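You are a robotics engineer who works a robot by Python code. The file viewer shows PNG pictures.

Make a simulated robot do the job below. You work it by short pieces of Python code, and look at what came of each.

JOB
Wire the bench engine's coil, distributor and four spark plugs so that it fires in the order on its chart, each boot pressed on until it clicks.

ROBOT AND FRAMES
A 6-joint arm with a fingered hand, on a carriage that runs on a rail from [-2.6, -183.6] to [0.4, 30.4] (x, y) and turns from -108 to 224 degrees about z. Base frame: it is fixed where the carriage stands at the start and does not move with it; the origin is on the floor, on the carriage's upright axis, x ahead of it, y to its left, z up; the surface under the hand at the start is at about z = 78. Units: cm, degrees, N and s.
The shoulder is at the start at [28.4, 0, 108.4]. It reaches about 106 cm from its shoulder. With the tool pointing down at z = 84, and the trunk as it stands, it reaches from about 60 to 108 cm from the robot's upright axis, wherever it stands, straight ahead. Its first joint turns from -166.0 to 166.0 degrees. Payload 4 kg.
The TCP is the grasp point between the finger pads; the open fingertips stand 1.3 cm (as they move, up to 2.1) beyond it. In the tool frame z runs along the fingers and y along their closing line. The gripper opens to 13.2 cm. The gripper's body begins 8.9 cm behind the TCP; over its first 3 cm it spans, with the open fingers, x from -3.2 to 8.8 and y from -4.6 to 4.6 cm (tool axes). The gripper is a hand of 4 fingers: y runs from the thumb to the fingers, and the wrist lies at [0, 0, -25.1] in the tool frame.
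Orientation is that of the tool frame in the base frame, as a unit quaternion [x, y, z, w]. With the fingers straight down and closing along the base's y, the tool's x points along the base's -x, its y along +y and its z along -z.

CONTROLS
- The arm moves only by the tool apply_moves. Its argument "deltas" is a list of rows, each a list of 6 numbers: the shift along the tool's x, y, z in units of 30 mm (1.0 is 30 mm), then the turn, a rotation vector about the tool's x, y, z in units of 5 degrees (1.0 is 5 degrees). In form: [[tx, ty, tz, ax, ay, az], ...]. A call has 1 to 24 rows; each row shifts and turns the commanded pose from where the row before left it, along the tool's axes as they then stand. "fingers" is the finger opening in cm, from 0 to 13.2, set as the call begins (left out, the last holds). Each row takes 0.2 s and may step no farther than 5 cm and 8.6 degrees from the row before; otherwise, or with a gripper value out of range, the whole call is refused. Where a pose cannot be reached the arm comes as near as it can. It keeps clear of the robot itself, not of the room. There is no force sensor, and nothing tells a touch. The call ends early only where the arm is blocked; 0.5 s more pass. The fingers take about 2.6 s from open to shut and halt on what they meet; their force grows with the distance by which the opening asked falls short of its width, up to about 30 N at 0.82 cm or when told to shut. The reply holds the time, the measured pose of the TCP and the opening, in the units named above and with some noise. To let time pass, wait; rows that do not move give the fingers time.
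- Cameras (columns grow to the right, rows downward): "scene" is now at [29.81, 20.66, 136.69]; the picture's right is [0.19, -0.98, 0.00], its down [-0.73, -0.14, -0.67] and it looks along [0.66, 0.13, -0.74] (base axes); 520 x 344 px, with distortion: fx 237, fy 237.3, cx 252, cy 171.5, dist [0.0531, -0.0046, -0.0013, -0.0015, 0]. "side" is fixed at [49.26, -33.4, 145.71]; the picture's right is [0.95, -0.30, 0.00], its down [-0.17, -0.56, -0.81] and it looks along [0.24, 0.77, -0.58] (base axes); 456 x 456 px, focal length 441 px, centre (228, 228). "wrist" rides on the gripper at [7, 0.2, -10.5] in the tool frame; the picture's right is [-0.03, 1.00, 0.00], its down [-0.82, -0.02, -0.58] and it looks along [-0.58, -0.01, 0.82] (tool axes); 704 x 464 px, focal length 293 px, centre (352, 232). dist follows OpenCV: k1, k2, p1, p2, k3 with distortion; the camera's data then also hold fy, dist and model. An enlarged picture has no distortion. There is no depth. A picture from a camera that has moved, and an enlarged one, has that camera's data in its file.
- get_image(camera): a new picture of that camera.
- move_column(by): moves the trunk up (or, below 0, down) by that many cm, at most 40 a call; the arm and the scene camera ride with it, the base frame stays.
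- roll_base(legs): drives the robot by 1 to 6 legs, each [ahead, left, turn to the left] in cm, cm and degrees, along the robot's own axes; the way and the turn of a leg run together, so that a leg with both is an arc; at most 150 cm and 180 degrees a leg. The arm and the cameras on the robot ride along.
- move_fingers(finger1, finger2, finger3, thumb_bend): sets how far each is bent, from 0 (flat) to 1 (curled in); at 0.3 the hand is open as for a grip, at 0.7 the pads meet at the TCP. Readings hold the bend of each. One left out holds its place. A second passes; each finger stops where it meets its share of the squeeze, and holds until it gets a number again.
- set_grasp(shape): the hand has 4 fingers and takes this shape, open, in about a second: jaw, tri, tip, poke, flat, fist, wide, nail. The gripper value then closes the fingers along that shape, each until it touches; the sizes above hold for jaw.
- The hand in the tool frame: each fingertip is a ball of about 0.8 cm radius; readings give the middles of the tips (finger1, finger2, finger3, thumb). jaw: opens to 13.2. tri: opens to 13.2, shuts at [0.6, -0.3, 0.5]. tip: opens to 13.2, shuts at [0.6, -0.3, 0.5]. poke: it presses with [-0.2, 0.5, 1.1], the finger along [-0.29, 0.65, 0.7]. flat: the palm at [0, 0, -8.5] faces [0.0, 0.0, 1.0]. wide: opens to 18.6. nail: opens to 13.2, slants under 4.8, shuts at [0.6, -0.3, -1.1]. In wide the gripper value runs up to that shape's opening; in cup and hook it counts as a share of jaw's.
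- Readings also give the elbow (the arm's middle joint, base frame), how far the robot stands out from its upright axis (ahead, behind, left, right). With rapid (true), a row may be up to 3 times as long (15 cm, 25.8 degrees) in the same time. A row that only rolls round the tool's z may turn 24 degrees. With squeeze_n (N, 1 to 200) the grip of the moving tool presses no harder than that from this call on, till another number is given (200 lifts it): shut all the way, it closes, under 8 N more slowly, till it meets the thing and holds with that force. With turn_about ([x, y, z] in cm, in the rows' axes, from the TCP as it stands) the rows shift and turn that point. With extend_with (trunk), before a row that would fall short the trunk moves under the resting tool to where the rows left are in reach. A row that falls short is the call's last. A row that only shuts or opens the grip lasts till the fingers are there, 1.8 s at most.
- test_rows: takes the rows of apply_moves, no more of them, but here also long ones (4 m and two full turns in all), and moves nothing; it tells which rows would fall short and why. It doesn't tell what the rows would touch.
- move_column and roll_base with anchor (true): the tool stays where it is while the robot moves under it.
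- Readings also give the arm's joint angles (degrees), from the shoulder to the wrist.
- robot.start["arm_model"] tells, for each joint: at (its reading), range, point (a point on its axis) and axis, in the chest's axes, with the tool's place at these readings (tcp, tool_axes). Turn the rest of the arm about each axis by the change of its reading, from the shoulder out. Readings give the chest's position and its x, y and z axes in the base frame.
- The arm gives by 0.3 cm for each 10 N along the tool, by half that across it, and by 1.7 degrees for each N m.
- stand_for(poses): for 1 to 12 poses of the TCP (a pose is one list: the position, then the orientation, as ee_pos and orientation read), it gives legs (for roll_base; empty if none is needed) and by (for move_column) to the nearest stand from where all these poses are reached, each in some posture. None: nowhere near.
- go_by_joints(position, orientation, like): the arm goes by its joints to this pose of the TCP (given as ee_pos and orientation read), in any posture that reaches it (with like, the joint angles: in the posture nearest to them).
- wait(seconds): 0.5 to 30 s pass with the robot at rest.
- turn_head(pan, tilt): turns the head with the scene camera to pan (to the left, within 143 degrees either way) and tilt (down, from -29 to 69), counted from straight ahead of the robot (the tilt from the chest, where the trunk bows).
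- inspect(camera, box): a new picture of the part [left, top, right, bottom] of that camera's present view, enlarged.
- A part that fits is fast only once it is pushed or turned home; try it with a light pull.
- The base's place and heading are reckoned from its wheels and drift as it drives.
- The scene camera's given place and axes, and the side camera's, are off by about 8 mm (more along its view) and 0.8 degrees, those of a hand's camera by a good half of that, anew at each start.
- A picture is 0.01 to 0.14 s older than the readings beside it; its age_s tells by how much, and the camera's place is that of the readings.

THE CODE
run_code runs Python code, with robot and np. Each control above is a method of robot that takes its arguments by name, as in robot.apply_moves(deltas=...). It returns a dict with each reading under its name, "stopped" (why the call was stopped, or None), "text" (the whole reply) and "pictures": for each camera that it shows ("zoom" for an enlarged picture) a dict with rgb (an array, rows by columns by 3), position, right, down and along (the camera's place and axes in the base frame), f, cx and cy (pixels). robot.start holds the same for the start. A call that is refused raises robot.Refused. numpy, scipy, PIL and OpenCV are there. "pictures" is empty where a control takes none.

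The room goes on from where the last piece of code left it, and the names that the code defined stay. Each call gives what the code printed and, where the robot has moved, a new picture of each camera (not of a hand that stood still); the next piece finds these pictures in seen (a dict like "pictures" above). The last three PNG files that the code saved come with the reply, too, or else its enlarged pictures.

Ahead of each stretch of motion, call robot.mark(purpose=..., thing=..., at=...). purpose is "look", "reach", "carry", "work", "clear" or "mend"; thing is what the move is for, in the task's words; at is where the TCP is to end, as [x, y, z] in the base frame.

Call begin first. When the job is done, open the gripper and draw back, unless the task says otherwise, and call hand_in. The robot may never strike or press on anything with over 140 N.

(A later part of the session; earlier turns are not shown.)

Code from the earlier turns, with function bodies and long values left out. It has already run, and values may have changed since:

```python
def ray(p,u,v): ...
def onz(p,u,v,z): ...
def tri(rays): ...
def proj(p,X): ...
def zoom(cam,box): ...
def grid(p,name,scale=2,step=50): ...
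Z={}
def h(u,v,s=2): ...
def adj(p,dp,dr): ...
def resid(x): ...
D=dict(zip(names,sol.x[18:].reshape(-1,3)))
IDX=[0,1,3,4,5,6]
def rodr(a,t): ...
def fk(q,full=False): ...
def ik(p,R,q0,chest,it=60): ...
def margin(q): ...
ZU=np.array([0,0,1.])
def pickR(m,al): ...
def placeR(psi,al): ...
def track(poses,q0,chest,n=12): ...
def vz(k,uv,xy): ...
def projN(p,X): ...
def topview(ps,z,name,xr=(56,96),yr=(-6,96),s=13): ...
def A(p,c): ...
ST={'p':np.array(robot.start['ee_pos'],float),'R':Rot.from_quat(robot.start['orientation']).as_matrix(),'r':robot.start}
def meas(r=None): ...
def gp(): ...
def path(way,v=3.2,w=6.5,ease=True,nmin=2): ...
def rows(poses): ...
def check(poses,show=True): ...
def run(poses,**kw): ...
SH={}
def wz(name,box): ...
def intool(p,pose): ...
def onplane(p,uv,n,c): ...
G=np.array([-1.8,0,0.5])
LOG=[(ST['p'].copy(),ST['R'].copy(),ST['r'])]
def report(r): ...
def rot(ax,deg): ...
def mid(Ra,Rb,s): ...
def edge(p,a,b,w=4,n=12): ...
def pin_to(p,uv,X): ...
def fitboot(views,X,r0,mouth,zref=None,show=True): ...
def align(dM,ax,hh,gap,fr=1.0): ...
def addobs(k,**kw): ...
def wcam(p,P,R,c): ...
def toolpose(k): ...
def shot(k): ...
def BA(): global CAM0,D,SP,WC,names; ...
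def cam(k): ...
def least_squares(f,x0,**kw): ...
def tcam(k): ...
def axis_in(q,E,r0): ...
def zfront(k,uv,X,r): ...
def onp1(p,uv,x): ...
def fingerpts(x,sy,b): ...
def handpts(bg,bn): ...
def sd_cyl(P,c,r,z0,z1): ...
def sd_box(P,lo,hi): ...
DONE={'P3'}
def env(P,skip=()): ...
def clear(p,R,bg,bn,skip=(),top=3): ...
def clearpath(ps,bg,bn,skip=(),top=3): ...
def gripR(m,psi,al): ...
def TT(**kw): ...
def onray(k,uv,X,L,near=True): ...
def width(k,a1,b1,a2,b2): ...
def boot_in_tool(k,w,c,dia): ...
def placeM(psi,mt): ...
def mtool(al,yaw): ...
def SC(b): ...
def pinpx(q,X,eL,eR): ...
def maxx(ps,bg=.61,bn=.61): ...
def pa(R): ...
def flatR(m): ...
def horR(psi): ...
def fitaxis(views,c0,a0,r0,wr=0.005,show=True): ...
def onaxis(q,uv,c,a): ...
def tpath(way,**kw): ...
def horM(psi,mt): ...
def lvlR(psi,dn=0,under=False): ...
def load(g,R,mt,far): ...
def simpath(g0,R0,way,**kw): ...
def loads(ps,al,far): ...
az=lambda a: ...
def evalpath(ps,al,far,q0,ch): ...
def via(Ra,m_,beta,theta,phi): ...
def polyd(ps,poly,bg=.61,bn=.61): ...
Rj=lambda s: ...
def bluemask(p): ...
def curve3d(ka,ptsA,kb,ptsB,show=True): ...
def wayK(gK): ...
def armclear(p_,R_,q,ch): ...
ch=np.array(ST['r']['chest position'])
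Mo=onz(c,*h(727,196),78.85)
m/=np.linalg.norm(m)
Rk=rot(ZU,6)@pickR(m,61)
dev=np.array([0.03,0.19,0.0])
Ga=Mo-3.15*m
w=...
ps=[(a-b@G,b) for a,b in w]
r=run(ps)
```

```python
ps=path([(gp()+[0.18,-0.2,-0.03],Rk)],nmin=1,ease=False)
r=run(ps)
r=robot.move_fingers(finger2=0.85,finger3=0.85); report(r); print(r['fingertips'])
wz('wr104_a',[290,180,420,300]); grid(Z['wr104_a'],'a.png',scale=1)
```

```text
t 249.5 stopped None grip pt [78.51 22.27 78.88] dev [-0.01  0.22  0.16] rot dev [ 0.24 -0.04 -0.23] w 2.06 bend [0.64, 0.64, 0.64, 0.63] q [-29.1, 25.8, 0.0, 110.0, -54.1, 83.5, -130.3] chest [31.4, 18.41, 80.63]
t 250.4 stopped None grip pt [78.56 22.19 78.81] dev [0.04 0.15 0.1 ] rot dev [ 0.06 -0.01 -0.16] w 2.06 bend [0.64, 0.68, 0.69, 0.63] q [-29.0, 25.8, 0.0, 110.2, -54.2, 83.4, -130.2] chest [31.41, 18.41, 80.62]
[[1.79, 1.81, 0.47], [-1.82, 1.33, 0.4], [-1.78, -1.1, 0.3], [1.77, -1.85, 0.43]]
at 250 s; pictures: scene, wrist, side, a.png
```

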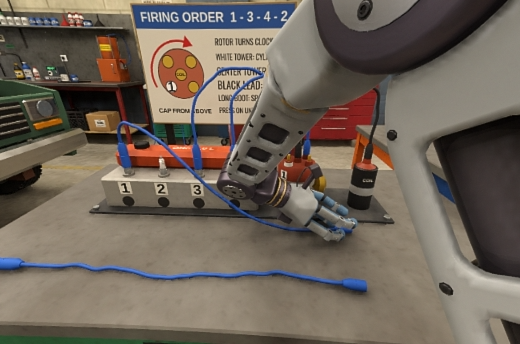

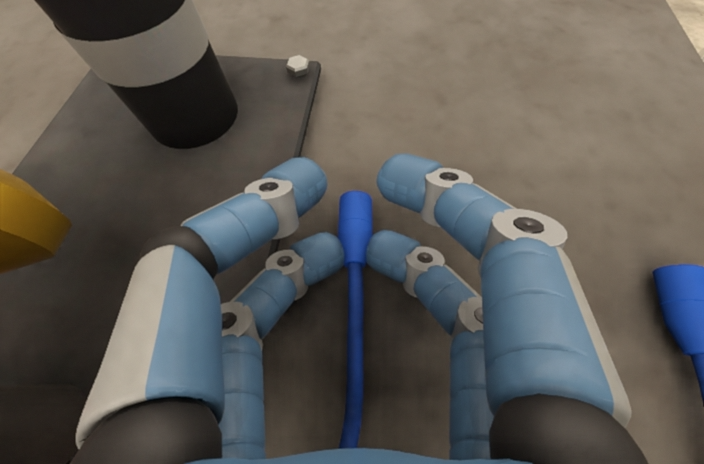

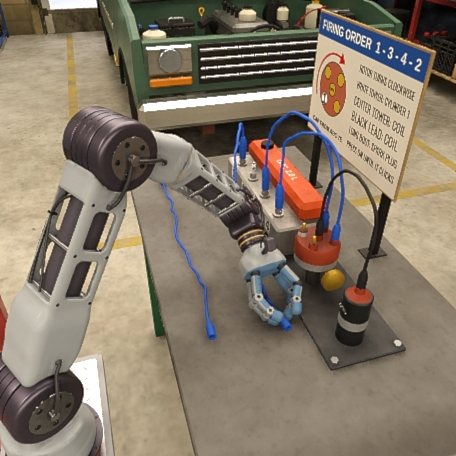

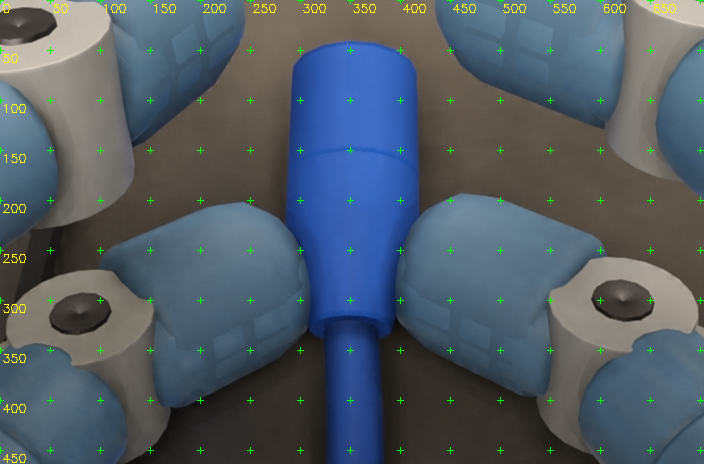

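```python
robot.mark(purpose='carry',thing='short boot of lead 1',at=list((ST['p']+[0,0,0.9]).round(1)))
ps=path([(gp()+[0,0.05,1.0],Rk)],v=0.45,ease=False); r=run(ps); print(r['fingertips'])
r=robot.move_fingers(finger2=0.85,finger3=0.85); report(r); print(r['fingertips'])
wz('wr105_a',[290,180,420,300]); grid(Z['wr105_a'],'a.png',scale=1)
mH=Rk[:,2].copy(); mH[2]=0; mH/=np.linalg.norm(mH)
Rb=placeR(-3,61); g0=gp()
Rv=via(Rk,mH,-4,58,86)
Gh=D['T1']+[0,0,1.7+3.15]-np.array([0.03,0.2,0.0])
way=[(g0+[-0.3,0.6,1.6],via(Rk,mH,0,4,30)),(g0+[-0.9,2.8,6.5],via(Rk,mH,-2,25,66)),(np.array([79.0,29.0,94.5]),Rv),(np.array([83.3,32.3,98.6]),mid(Rv,Rb,.85)),(Gh,Rb)]
ps=path(way,v=2.4,w=5.5); o=check(ps); print([pa(R_) for _,R_ in way])
print(clearpath(ps,.69,.64,top=6)); print(loads(ps,61,(86,70)))
print([armclear(p_,R_,o[i,:6],ch)[0][0] for i,(p_,R_) in enumerate(ps)])
print(o[:,:6].round(0)[::3])
```

```text
t 251.4 stopped None grip pt [78.53 22.33 79.8 ] dev [0.01 0.23 0.08] rot dev [ 0.24  0.04 -0.09] w 2.06 bend [0.64, 0.68, 0.69, 0.63] q [-29.1, 25.1, 0.0, 109.5, -54.0, 84.2, -131.3] chest [31.41, 18.41, 80.62]
[[1.79, 1.81, 0.47], [-1.82, 1.33, 0.4], [-1.78, -1.1, 0.3], [1.77, -1.85, 0.43]]
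t 252.3 stopped None grip pt [78.52 22.33 79.8 ] dev [0.   0.23 0.08] rot dev [ 0.24  0.04 -0.09] w 2.06 bend [0.64, 0.68, 0.7, 0.63] q [-29.1, 25.1, 0.0, 109.5, -54.0, 84.2, -131.2] chest [31.41, 18.41, 80.62]
[[1.79, 1.81, 0.47], [-1.78, 1.27, 0.3], [-1.75, -1.1, 0.22], [1.77, -1.85, 0.43]]
n 30 end q [-20.   4.  97. -14.  53. -61.] err 0.0 max dq 5.9 margin 22.0 min|J5| 53.0
[(-67, 29, -30), (-53, 33, -56), (-39, 49, -32), (-10, 61, -5), (-3, 61, 0)]
[((0.93, 0), ('grip', 'table')), ((1.28, 0), ('grip', 'plate')), ((1.58, 29), ('grip', 'TCc')), ((2.38, 0), ('grip', 'cap')), ((2.53, 29), ('grip', 'TC')), ((2.64, 0), ('palm', 'cap'))]
[  4.   6.  10.  13.  16.  19.  22.  26.  29.  32.  34.  36.  37.  37.  37.  37.  37.  35.  34.  31.  28.  23.  22.  20.  17.  13.   8.   1.  -7. -12.]
[3.6, 4.5, 5.7, 7.0, 8.3, 9.4, 9.6, 10.4, 11.1, 11.8, 12.6, 13.3, 13.9, 14.6, 15.6, 16.8, 17.1, 17.5, 18.0, 18.7, 19.4, 20.0, 20.7, 21.4, 21.9, 22.3, 21.9, 20.8, 19.5, 18.8]
[[ -30.   24.  110.  -55.   83. -129.]
 [ -31.   20.  116.  -59.   79. -114.]
 [ -33.   16.  121.  -63.   75.  -97.]
 [ -33.   12.  123.  -63.   71.  -84.]
 [ -34.    8.  125.  -64.   69.  -70.]
 [ -34.    4.  124.  -61.   66.  -61.]
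 [ -33.    0.  118.  -52.   64.  -58.]
 [ -32.   -2.  113.  -44.   62.  -54.]
 [ -27.   -2.  106.  -30.   59.  -57.]
 [ -22.    1.  100.  -17.   55.  -60.]]
at 252 s; pictures: scene, wrist, side, a.png
```

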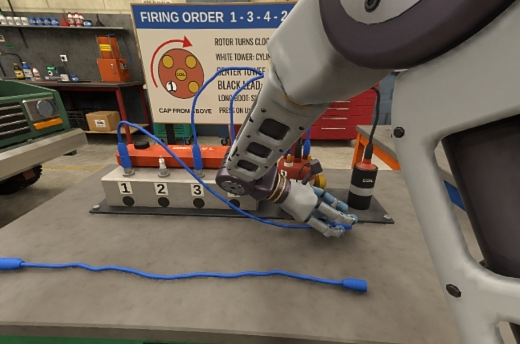

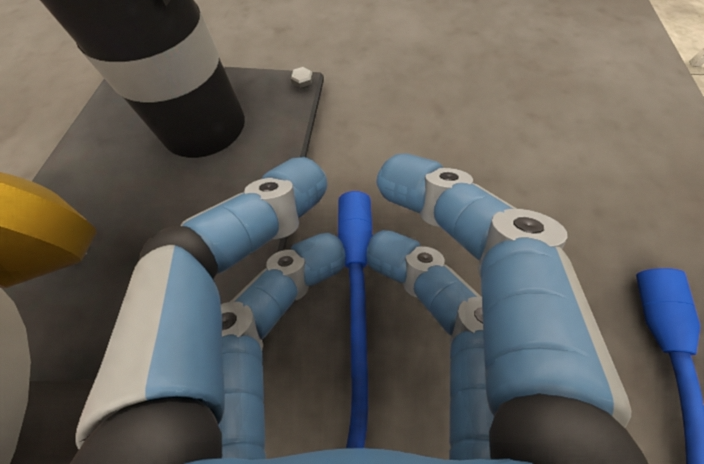

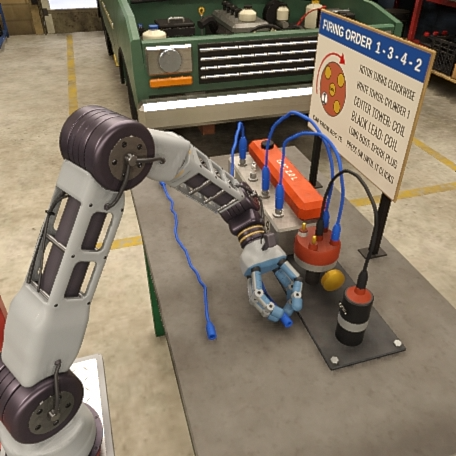

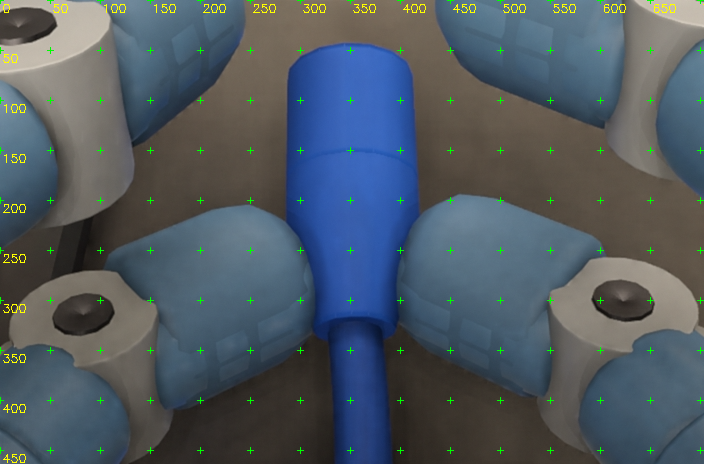

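```python
for w_ in np.arange(6.5,8,0.1):
    ps=path(way,v=3.2,w=w_)
    if len(ps)<=24: break
o=check(ps); print(w_,clearpath(ps,.69,.64,top=3))
robot.mark(purpose='carry',thing='short boot of lead 1 to the white tower',at=list(ps[-1][0].round(1)))
r=run(ps); print(r['fingertips'])
wz('wr106_a',[250,90,460,290]); grid(Z['wr106_a'],'a.png')
Z['si106']=zoom('side',[275,185,340,250]); grid(Z['si106'],'b.png')
```

```text
n 24 end q [-20.   4.  97. -14.  53. -61.] err 0.0 max dq 7.5 margin 22.0 min|J5| 53.0
6.799999999999999 [((0.94, 0), ('grip', 'table')), ((1.32, 0), ('grip', 'plate')), ((1.58, 23), ('grip', 'TCc'))]
t 257.6 stopped None grip pt [87.   33.21 98.02] dev [-0.06  0.3  -0.12] rot dev [ 0.19 -0.22 -0.03] w 2.11 bend [0.64, 0.68, 0.7, 0.63] q [-19.8, 3.4, 0.0, 97.5, -13.7, 52.6, -60.9] chest [31.41, 18.41, 80.62]
[[1.79, 1.81, 0.47], [-1.78, 1.27, 0.3], [-1.83, -0.99, 0.22], [1.77, -1.85, 0.43]]
at 258 s; pictures: scene, wrist, side, a.png, b.png
```

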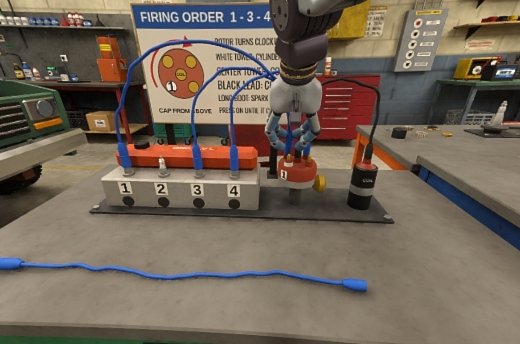

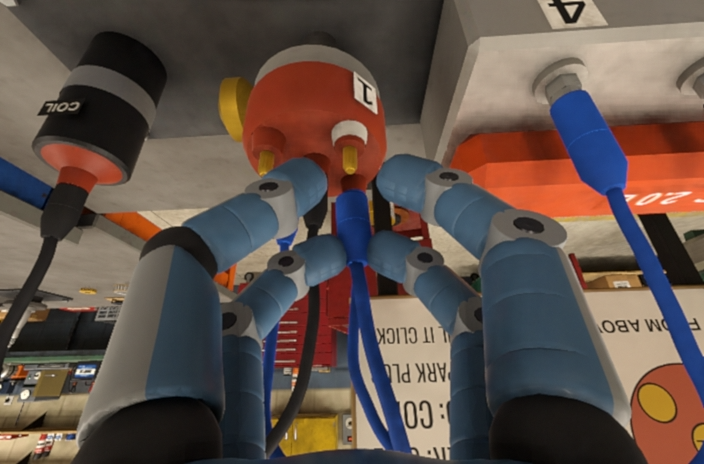

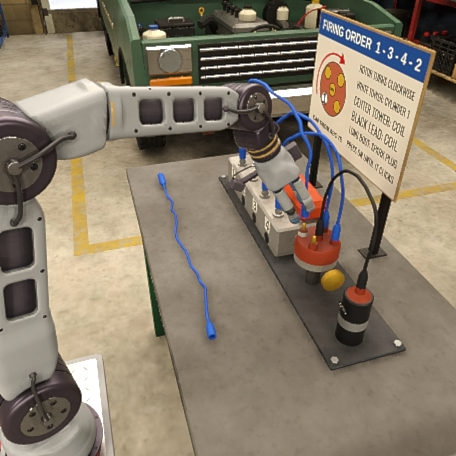

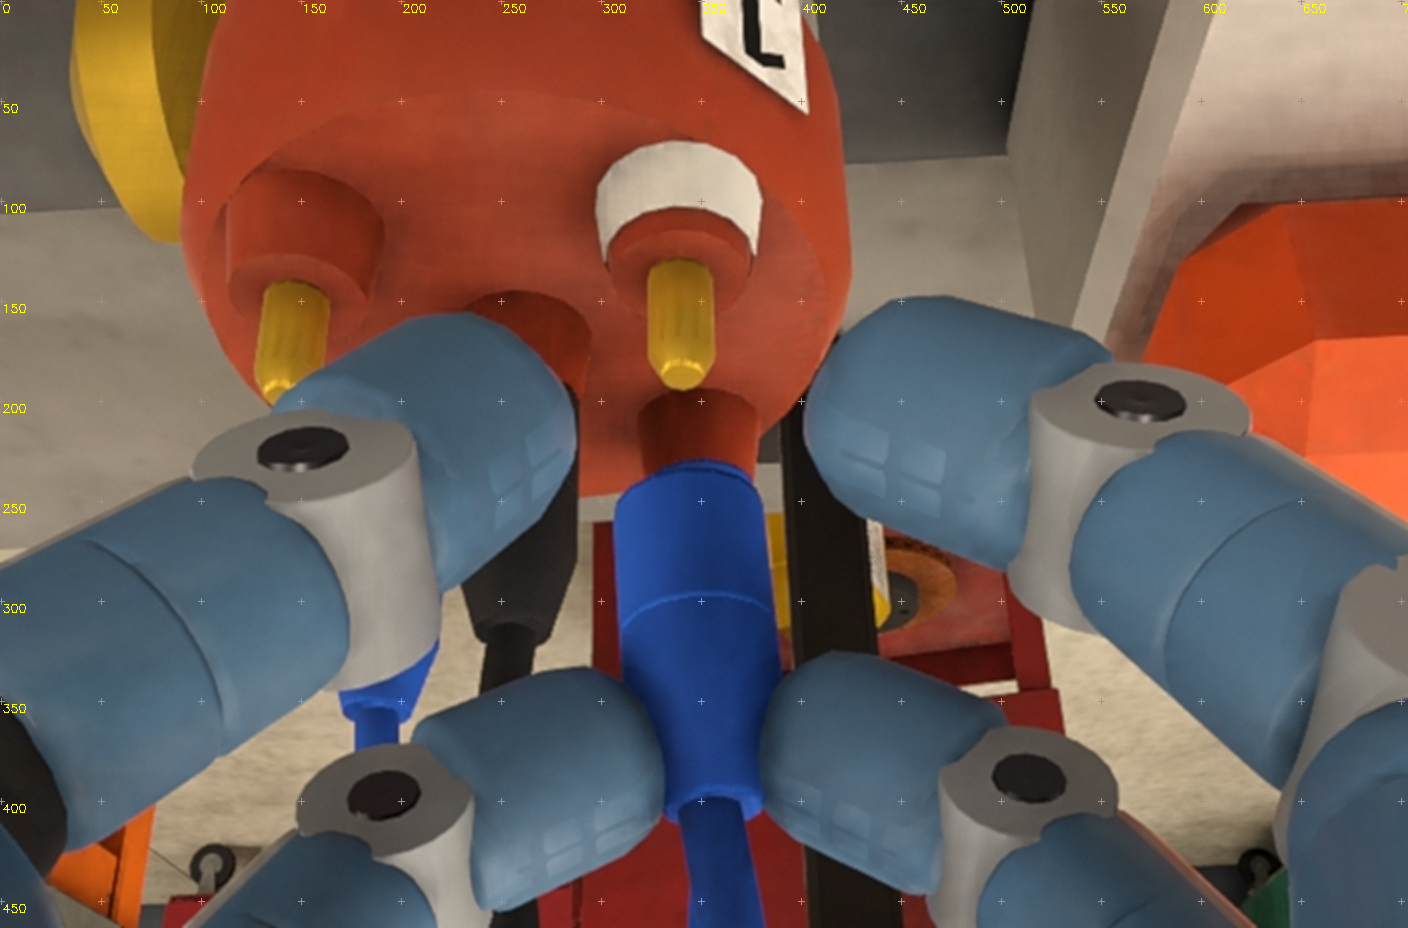

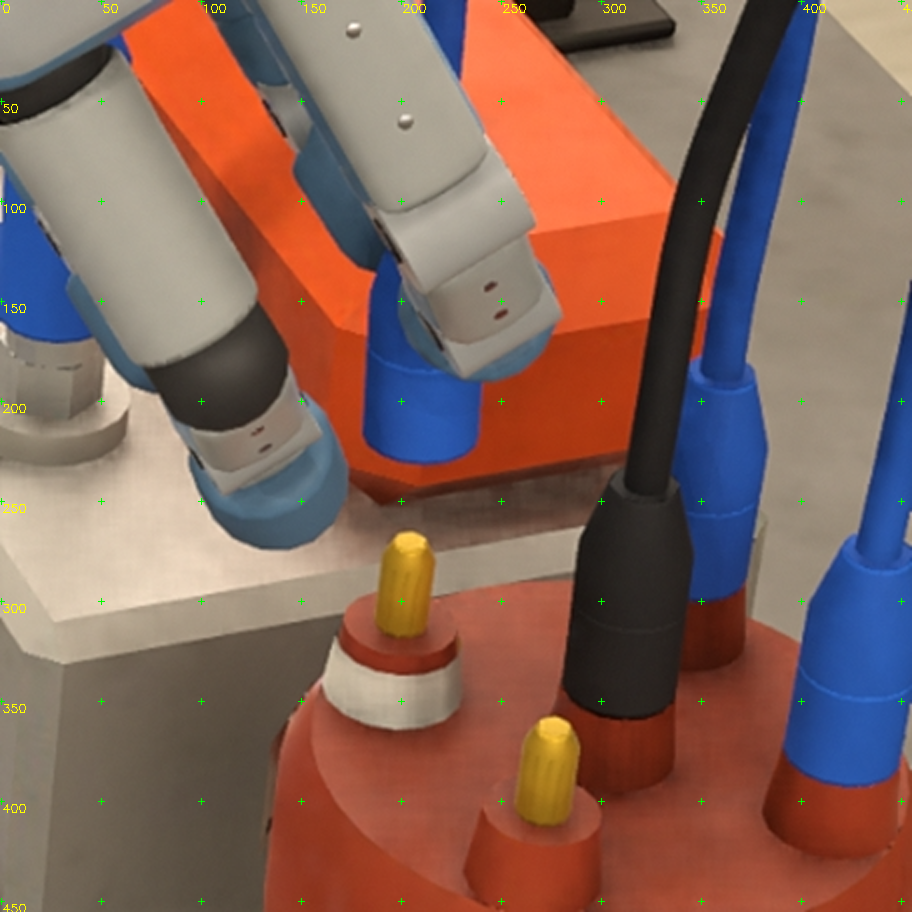

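```python
X=D['T1']
V=[(cam('wr106_a'),(683,374),[((615,525),(623,655),-1),((766,525),(777,630),1)]),
   (cam('si106'),(410,540),[((369,310),(364,425),-1),((481,392),(480,430),1)])]
dM,ax=fitboot(V,X,0.85,(0,(690,517)))
fitboot(V[:1],X,0.85,(0,(690,517)))
fitboot(V,X,0.85,(1,(421,430)))
```

```text
cam shift [0.01 0.02 0.01]
cam shift [-0.   -0.01 -0.02]
rms 0.006 r 0.844 mouth - pin [-0.05  0.02  2.01] tilt (top toward x,y) deg [-1.5  3. ]
cam shift [0.01 0.02 0.01]
rms 0.003 r 0.85 mouth - pin [-0.01  0.02  1.99] tilt (top toward x,y) deg [-0.2  3. ]
cam shift [0.01 0.02 0.01]
cam shift [-0.   -0.01 -0.02]
rms 0.006 r 0.844 mouth - pin [-0.05  0.02  1.96] tilt (top toward x,y) deg [-1.5  3. ]
at 258 s; pictures: none, as the robot has not moved
```

```python
g,R_=align(dM,ax,3.0,0.4)
ps=path([(g,R_)],v=0.8,w=3); robot.mark(purpose='carry',thing='short boot of lead 1 to the white tower',at=list(ps[-1][0].round(1)))
r=run(ps)
wz('wr107_a',[280,130,430,280]); grid(Z['wr107_a'],'a.png')
Z['si107']=zoom('side',[275,190,340,255]); grid(Z['si107'],'b.png')
```

```text
t 258.9 stopped None grip pt [87.2  32.77 96.59] dev [0.01 0.04 0.05] rot dev [ 0.36 -0.38  0.06] w 2.11 bend [0.64, 0.68, 0.7, 0.63] q [-17.6, 3.8, 0.0, 98.8, -8.9, 50.6, -64.2] chest [31.41, 18.41, 80.62]
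at 259 s; pictures: scene, wrist, side, a.png, b.png
```

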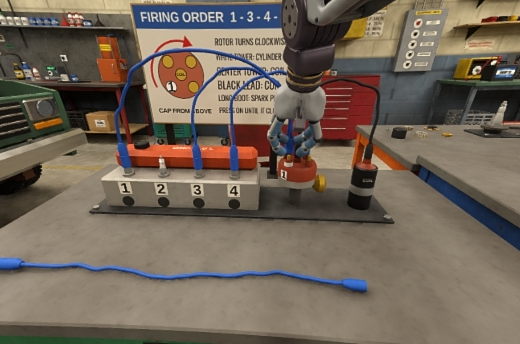

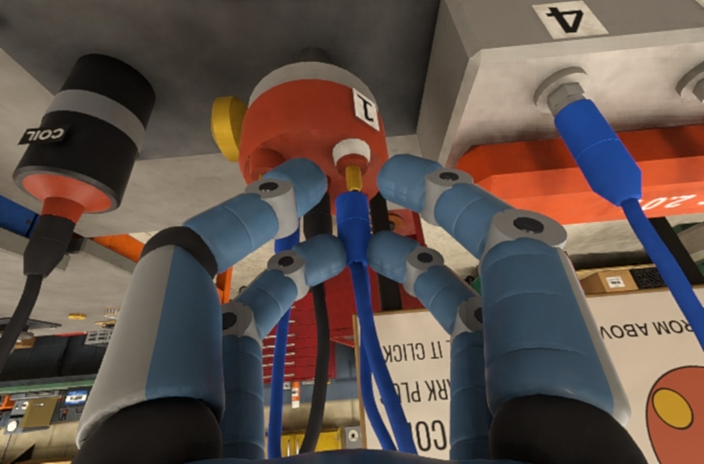

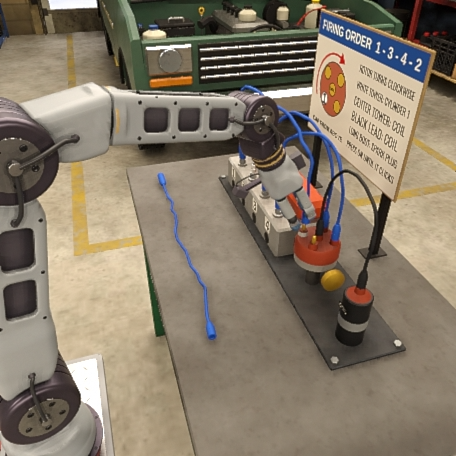

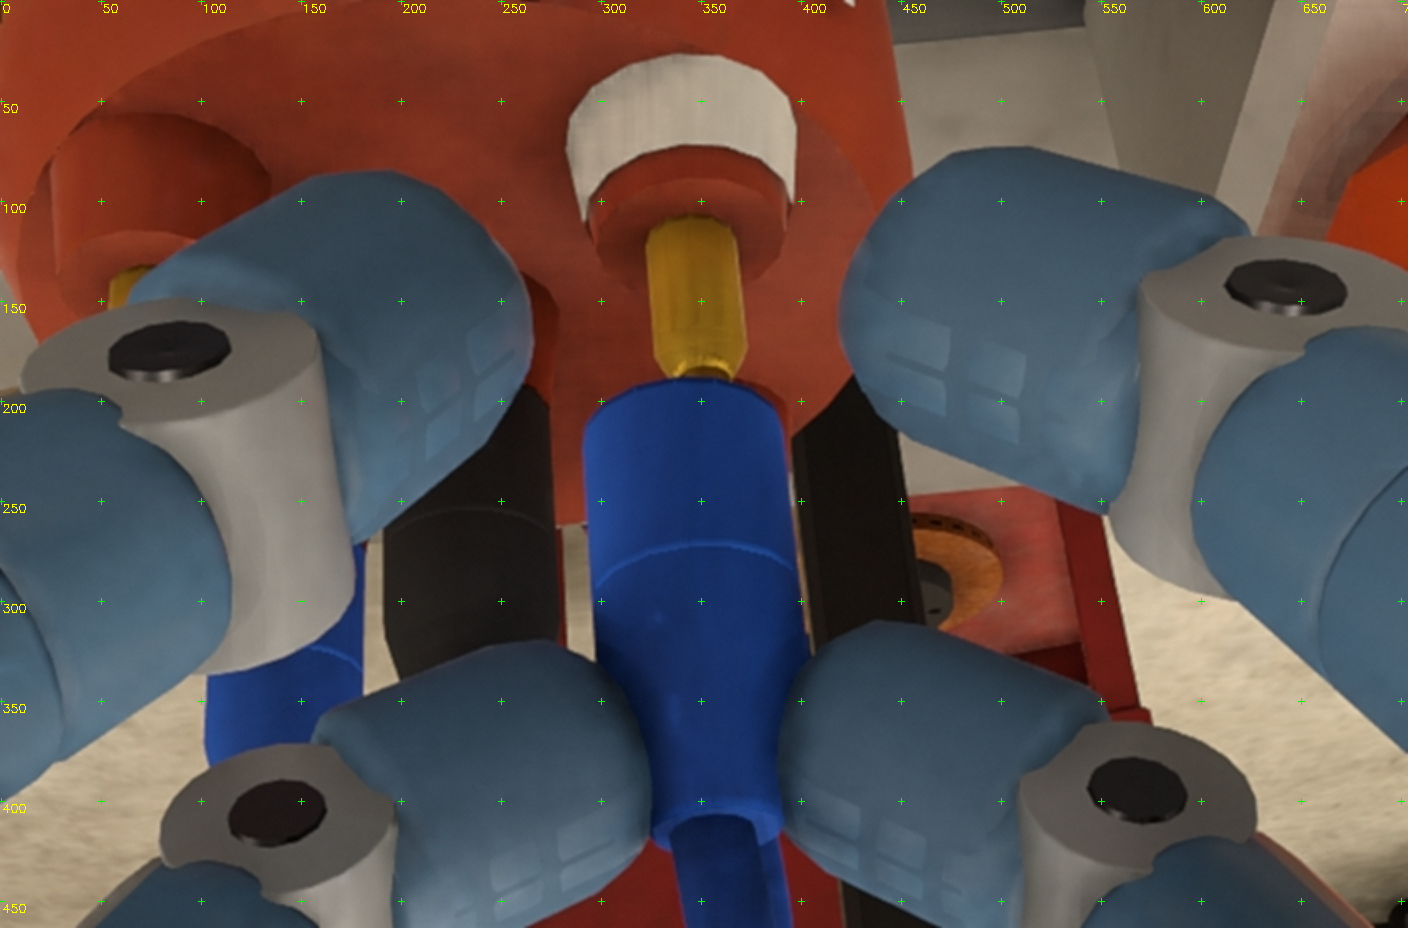

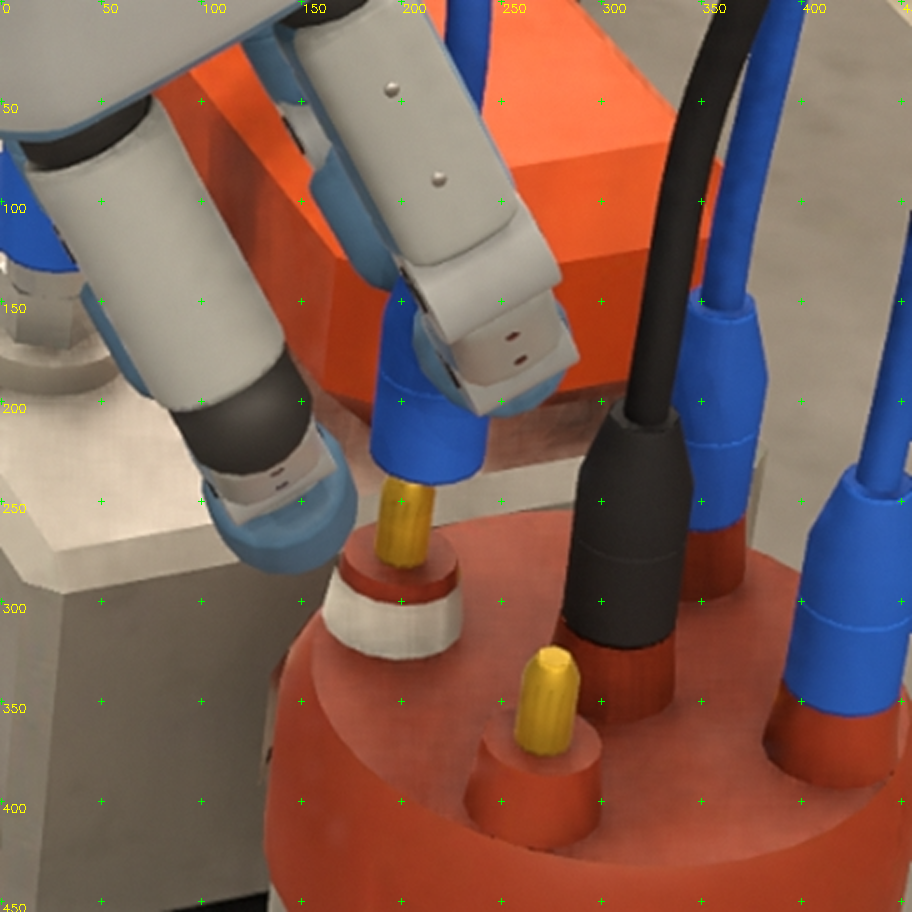

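```python
V=[(cam('wr107_a'),(705,378),[((585,450),(597,630),-1),((786,440),(799,590),1)]),
   (cam('si107'),(410,470),[((381,335),(371,440),-1),((487,420),(485,452),1)])]
dM,ax=fitboot(V,X,0.85,(0,(684,440)))
fitboot(V[:1],X,0.85,(0,(684,440)))
fitboot(V,X,0.85,(1,(427,449)))
```

```text
cam shift [0.03 0.03 0.04]
cam shift [-0.   -0.01 -0.02]
rms 0.008 r 0.85 mouth - pin [ 0.1  -0.22  0.54] tilt (top toward x,y) deg [-0.1 -0. ]
cam shift [0.03 0.03 0.04]
rms 0.005 r 0.85 mouth - pin [-0.03 -0.22  0.62] tilt (top toward x,y) deg [ 3.1 -0.1]
cam shift [0.03 0.03 0.04]
cam shift [-0.   -0.01 -0.02]
rms 0.008 r 0.85 mouth - pin [ 0.1  -0.22  0.51] tilt (top toward x,y) deg [-0.1 -0. ]
at 259 s; pictures: none, as the robot has not moved
```

```python
g0=gp(); c_=np.array([-0.07,0.19,0]); R_=ST['R']
ps=[(g0+c_+[0,0,dz]-R_@G,R_) for dz in (-0.1,-0.35,-0.7,-1.05)]
robot.mark(purpose='work',thing='short boot of lead 1 onto the white tower',at=list(ps[-1][0].round(1)))
r=run(ps); print(r['fingertips'])
wz('wr108_a',[280,130,430,280]); grid(Z['wr108_a'],'a.png',scale=1)
Z['si108']=zoom('side',[275,190,340,255]); grid(Z['si108'],'b.png')
```

```text
t 260.1 stopped None grip pt [87.04 33.1  95.77] dev [-0.08  0.18  0.28] rot dev [ 0.36 -0.38  0.06] w 2.11 bend [0.64, 0.68, 0.7, 0.63] q [-18.0, 3.9, 0.0, 100.1, -9.4, 49.2, -63.4] chest [31.4, 18.41, 80.63]
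[[1.79, 1.81, 0.47], [-1.78, 1.27, 0.3], [-1.83, -0.99, 0.22], [1.77, -1.85, 0.43]]
at 261 s; pictures: scene, wrist, side, a.png, b.png
```

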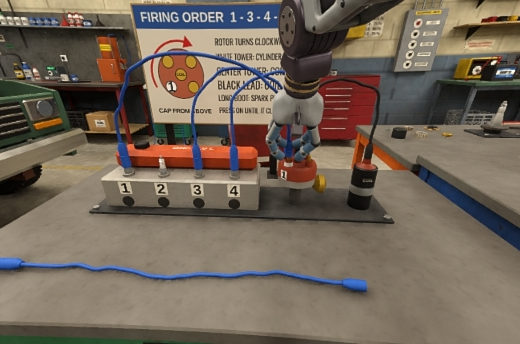

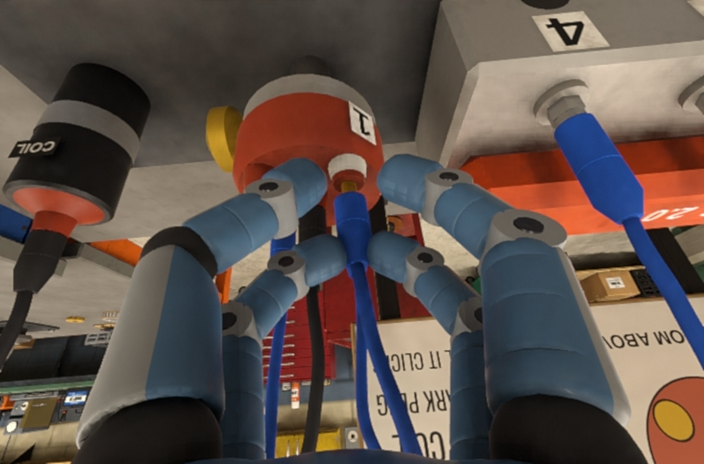

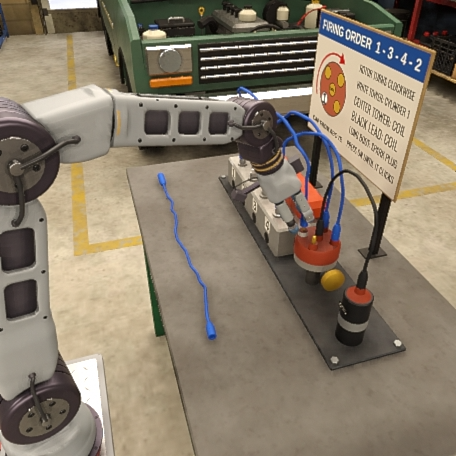

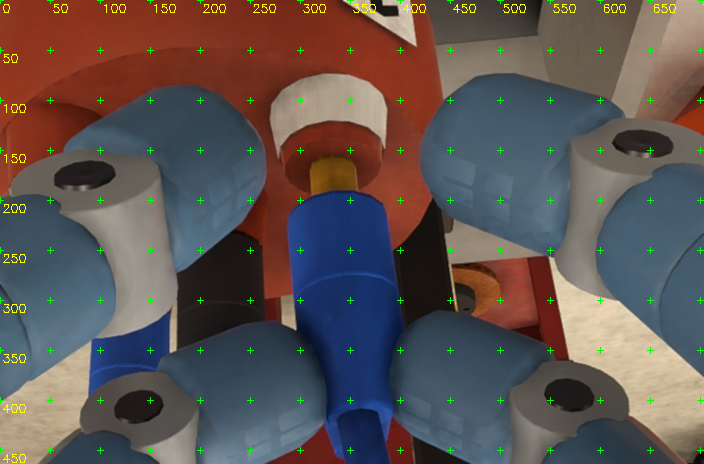

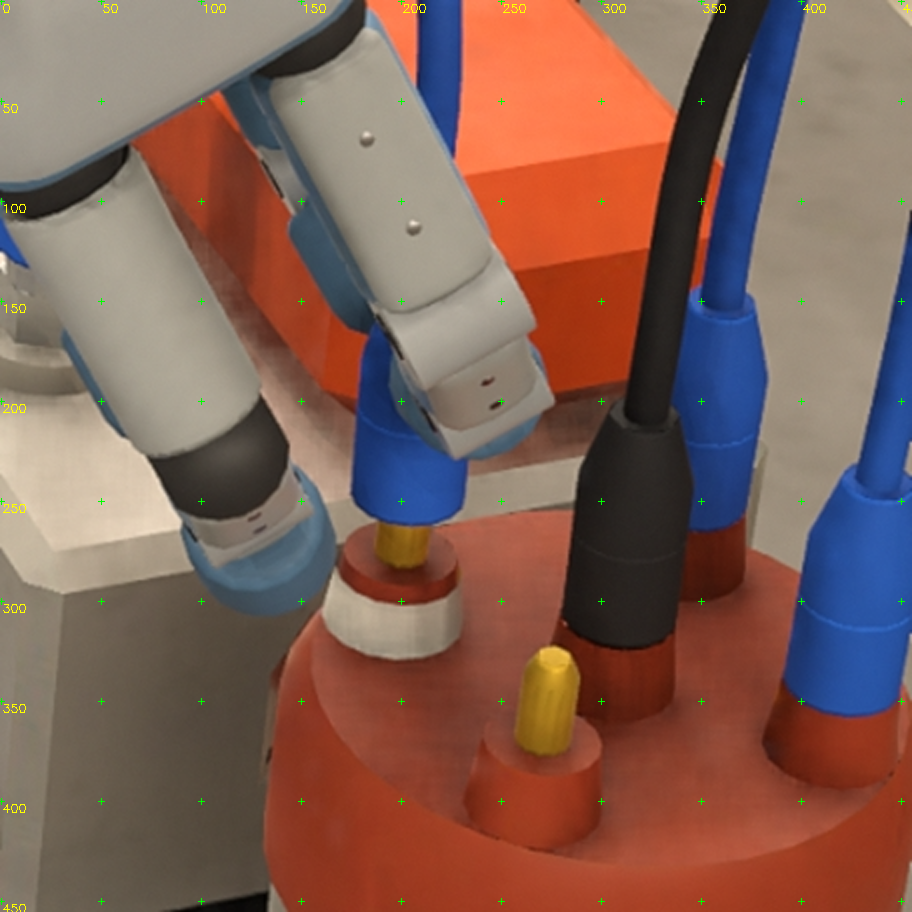

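```python
g1=gp()
ps=[(g1+[0.03,0,dz]-R_@G,R_) for dz in (-0.4,-0.8,-1.2,-1.55,-1.85,-2.05,-2.05)]
robot.mark(purpose='work',thing='short boot of lead 1 onto the white tower',at=list(ps[-1][0].round(1)))
r=run(ps); print(r['fingertips'])
wz('wr109_a',[280,130,430,280]); grid(Z['wr109_a'],'a.png',scale=1)
Z['si109']=zoom('side',[275,190,340,255]); grid(Z['si109'],'b.png')
```

```text
t 262.1 stopped None grip pt [87.11 33.15 94.44] dev [-0.04  0.23  0.97] rot dev [ 0.34 -1.21  0.04] w 2.11 bend [0.64, 0.69, 0.7, 0.63] q [-18.0, 4.0, 0.0, 102.3, -10.1, 46.3, -62.5] chest [31.38, 18.4, 80.64]
[[1.79, 1.81, 0.47], [-1.77, 1.22, 0.32], [-1.8, -1.12, 0.06], [1.77, -1.85, 0.43]]
at 263 s; pictures: scene, wrist, side, a.png, b.png
```

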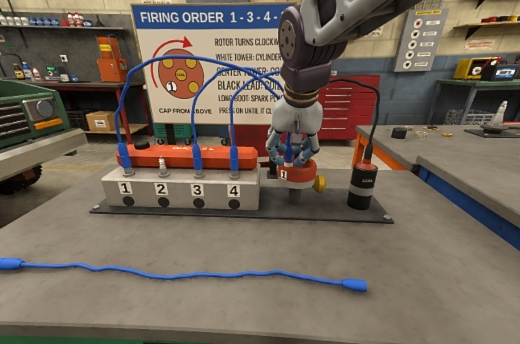

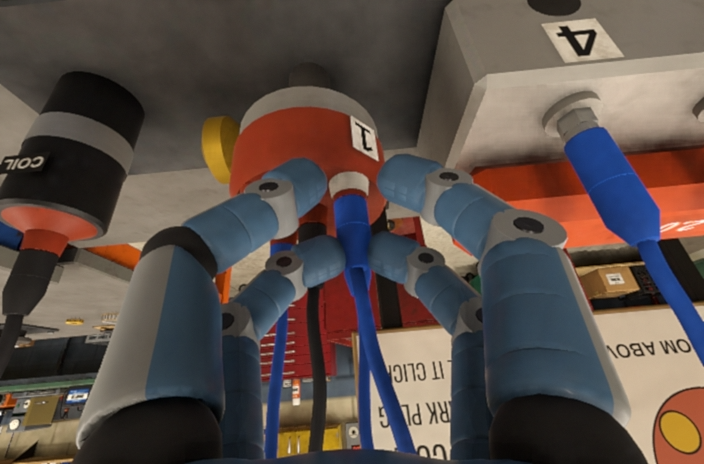

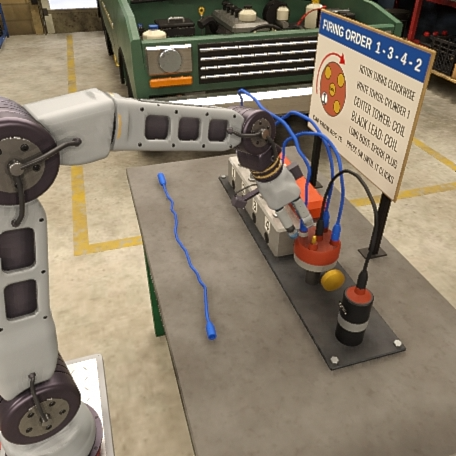

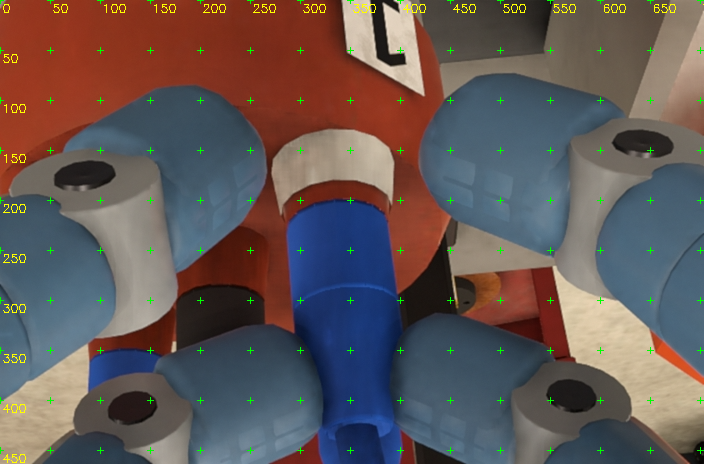

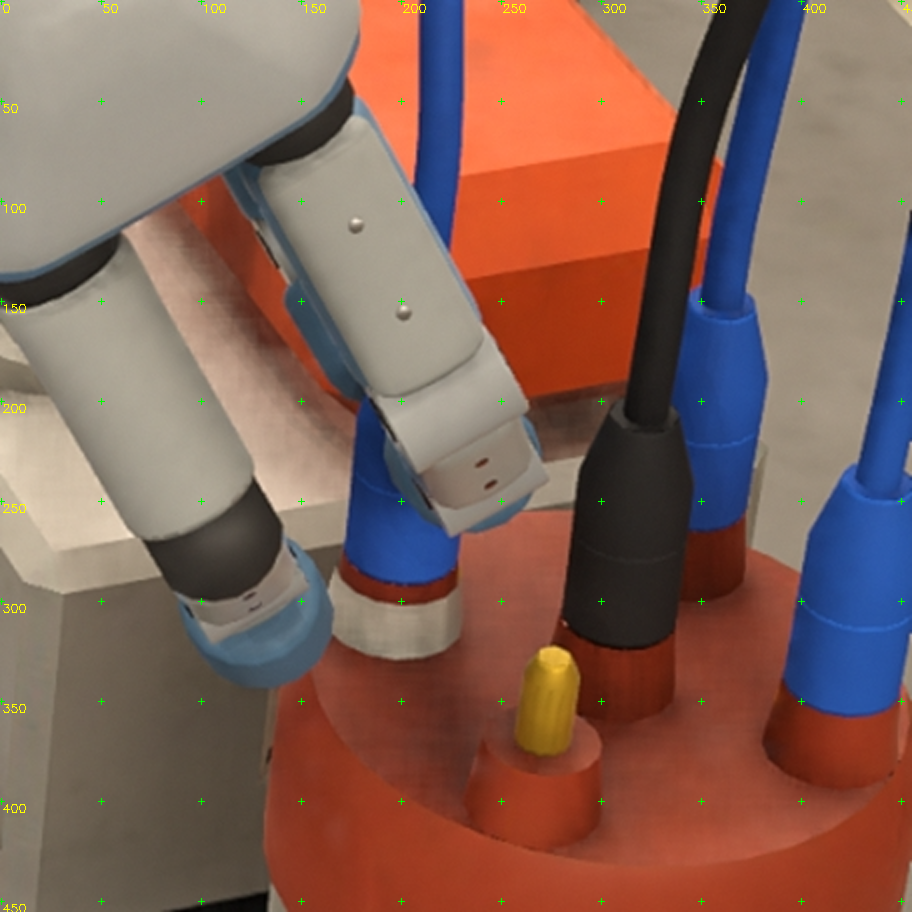

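```python
g2=gp()
ps=[(g2+[0,0,dz]-R_@G,R_) for dz in (0.5,0.95,1.3,1.55,1.55)]
robot.mark(purpose='work',thing='light pull on the short boot of lead 1',at=list(ps[-1][0].round(1)))
r=run(ps); print(r['fingertips'])
wz('wr110_a',[280,130,430,280]); grid(Z['wr110_a'],'a.png',scale=1)
Z['si110']=zoom('side',[275,190,340,255]); grid(Z['si110'],'b.png')
```

```text
t 263.8 stopped None grip pt [87.14 33.   94.84] dev [-0.01  0.07 -0.15] rot dev [ 0.23 -0.13  0.16] w 2.11 bend [0.64, 0.68, 0.7, 0.63] q [-17.8, 4.3, 0.0, 100.8, -9.2, 48.6, -63.4] chest [31.42, 18.42, 80.61]
[[1.79, 1.81, 0.47], [-1.77, 1.22, 0.32], [-1.75, -0.97, 0.23], [1.77, -1.85, 0.43]]
at 264 s; pictures: scene, wrist, side, a.png, b.png
```

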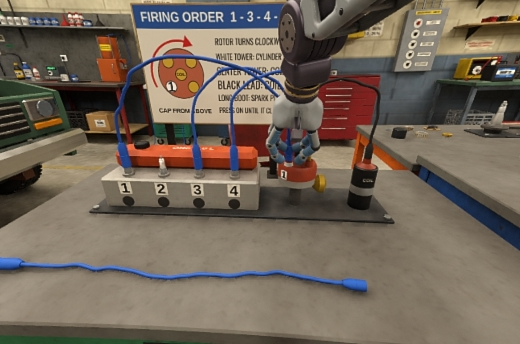

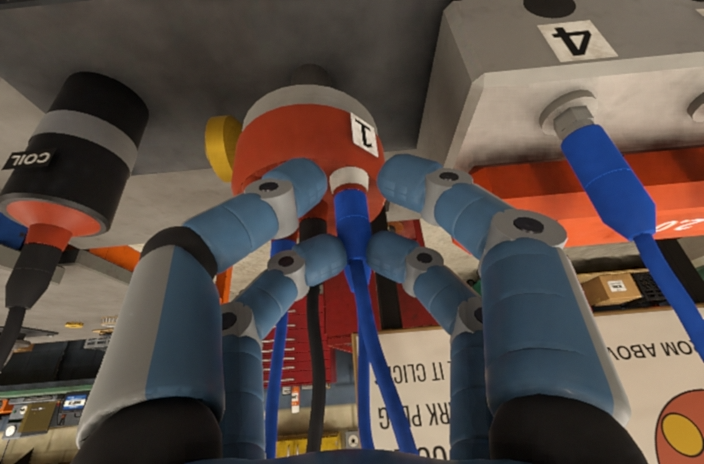

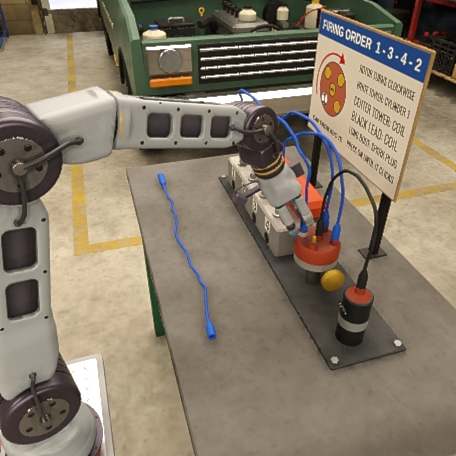

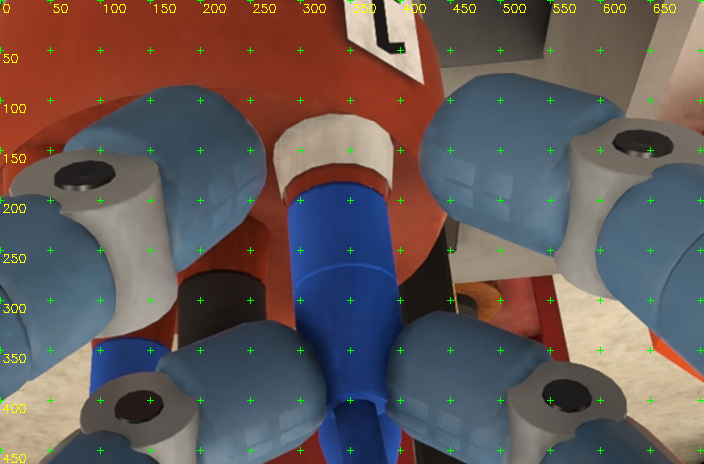

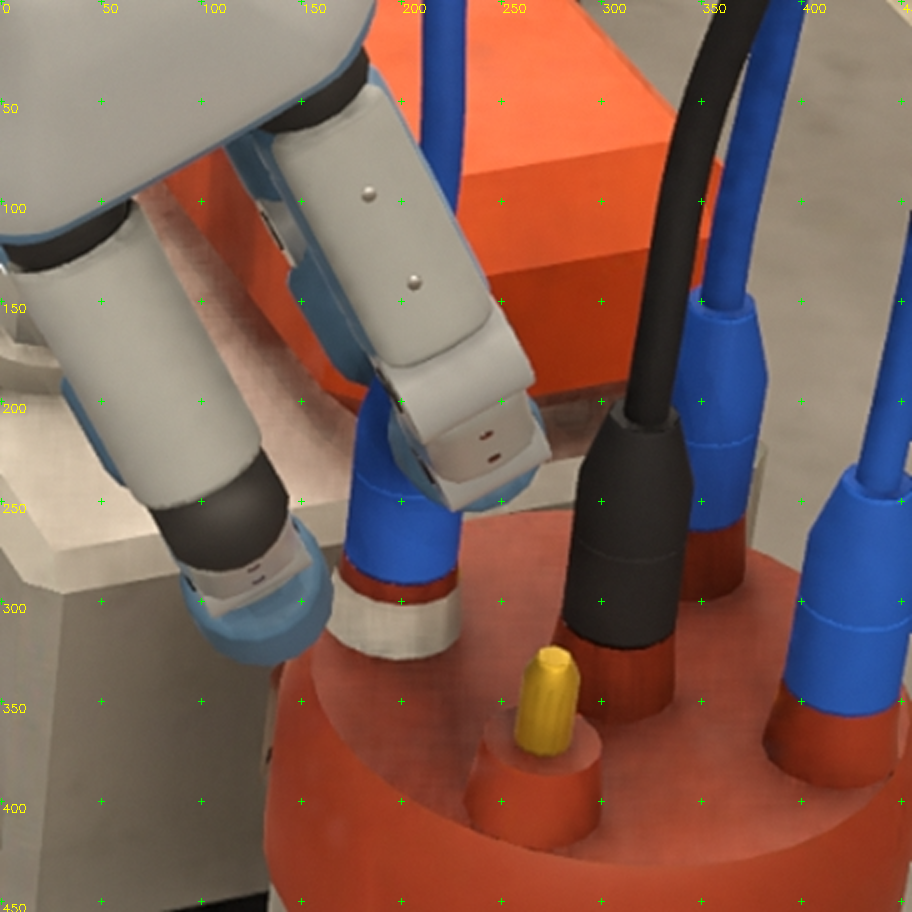

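```python
DONE.add('T1')
for p_,R_,r_ in LOG:
    if 150<r_['t']<178:
        pm,Rm=meas(r_); print(r_['t'],'tcp',pm.round(2),(pm-p_).round(2),pa(Rm),r_['bend'],np.round(r_['joint angles'])[IDX],r_['chest position'])
Z['si111']=zoom('side',[140,160,190,210]); grid(Z['si111'],'a.png')
Z['sc111']=zoom('scene',[100,30,320,190]); grid(Z['sc111'],'b.png')
Z['si112']=zoom('side',[210,70,350,220]); grid(Z['si112'],'c.png')
print(projN(cam('si111'),np.array([D['AL_n'],D['AL_m']]))[0]*2)
```

```text
150.9 tcp [74.61 72.94 79.6 ] [0.22 0.27 0.1 ] (70, 90, 0) [0.61, 0.66, 0.68, 0.61] [ -51.   51.   72.    0.   57. -125.] [31.53, 18.52, 98.62]
151.9 tcp [74.62 72.94 79.61] [0.23 0.27 0.11] (88, 90, 0) [0.61, 0.61, 0.61, 0.61] [ -51.   51.   72.    0.   57. -125.] [31.53, 18.52, 98.62]
153.3 tcp [74.64 74.95 79.72] [0.15 0.18 0.32] (90, 83, 0) [0.61, 0.61, 0.61, 0.61] [ -51.   51.   73.    5.   51. -132.] [31.51, 18.5, 98.63]
154.4 tcp [74.79 74.92 79.8 ] [0.3  0.15 0.4 ] (90, 83, 0) [0.65, 0.66, 0.67, 0.7] [ -51.   51.   73.    5.   51. -132.] [31.51, 18.51, 98.63]
159.3 tcp [86.97 73.29 97.76] [ 0.1   0.19 -0.07] (0, -3, 2) [0.64, 0.65, 0.68, 0.7] [ -60.   50.   89. -115.   74. -129.] [31.53, 18.52, 98.62]
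161.1 tcp [87.   73.4  96.68] [0.19 0.06 0.07] (0, -10, 5) [0.64, 0.65, 0.68, 0.7] [ -60.   55.   88. -120.   81. -128.] [31.53, 18.52, 98.62]
162.6 tcp [86.88 73.57 94.37] [0.15 0.21 0.26] (0, -10, 5) [0.64, 0.65, 0.68, 0.7] [ -60.   57.   87. -120.   82. -126.] [31.52, 18.51, 98.62]
163.6 tcp [86.87 73.49 93.11] [0.14 0.13 0.9 ] (0, -11, 5) [0.63, 0.65, 0.68, 0.7] [ -60.   59.   86. -121.   83. -125.] [31.48, 18.49, 98.64]
164.4 tcp [86.9  73.51 93.29] [ 0.17  0.15 -0.22] (0, -10, 5) [0.64, 0.65, 0.68, 0.7] [ -60.   58.   87. -120.   82. -126.] [31.55, 18.54, 98.6]
165.4 tcp [86.83 73.59 93.64] [0.1  0.23 0.13] (0, -10, 5) [0.59, 0.59, 0.59, 0.59] [ -60.   58.   87. -120.   82. -126.] [31.53, 18.52, 98.62]
174.1 tcp [ 69.38  42.52 105.76] [0.15 0.17 0.11] (103, 40, 0) [0.62, 0.62, 0.62, 0.62] [ -6.   8. 118.  53.  73. -32.] [31.53, 18.52, 98.62]
176.8 tcp [69.27 42.7  87.81] [0.16 0.46 0.15] (103, 40, 0) [0.62, 0.62, 0.62, 0.62] [ -7.   8. 118.  53.  72. -32.] [31.41, 18.41, 80.63]
[[430.56 454.4 ]
 [373.07 276.13]]
at 264 s; pictures: a.png, b.png, c.png
```

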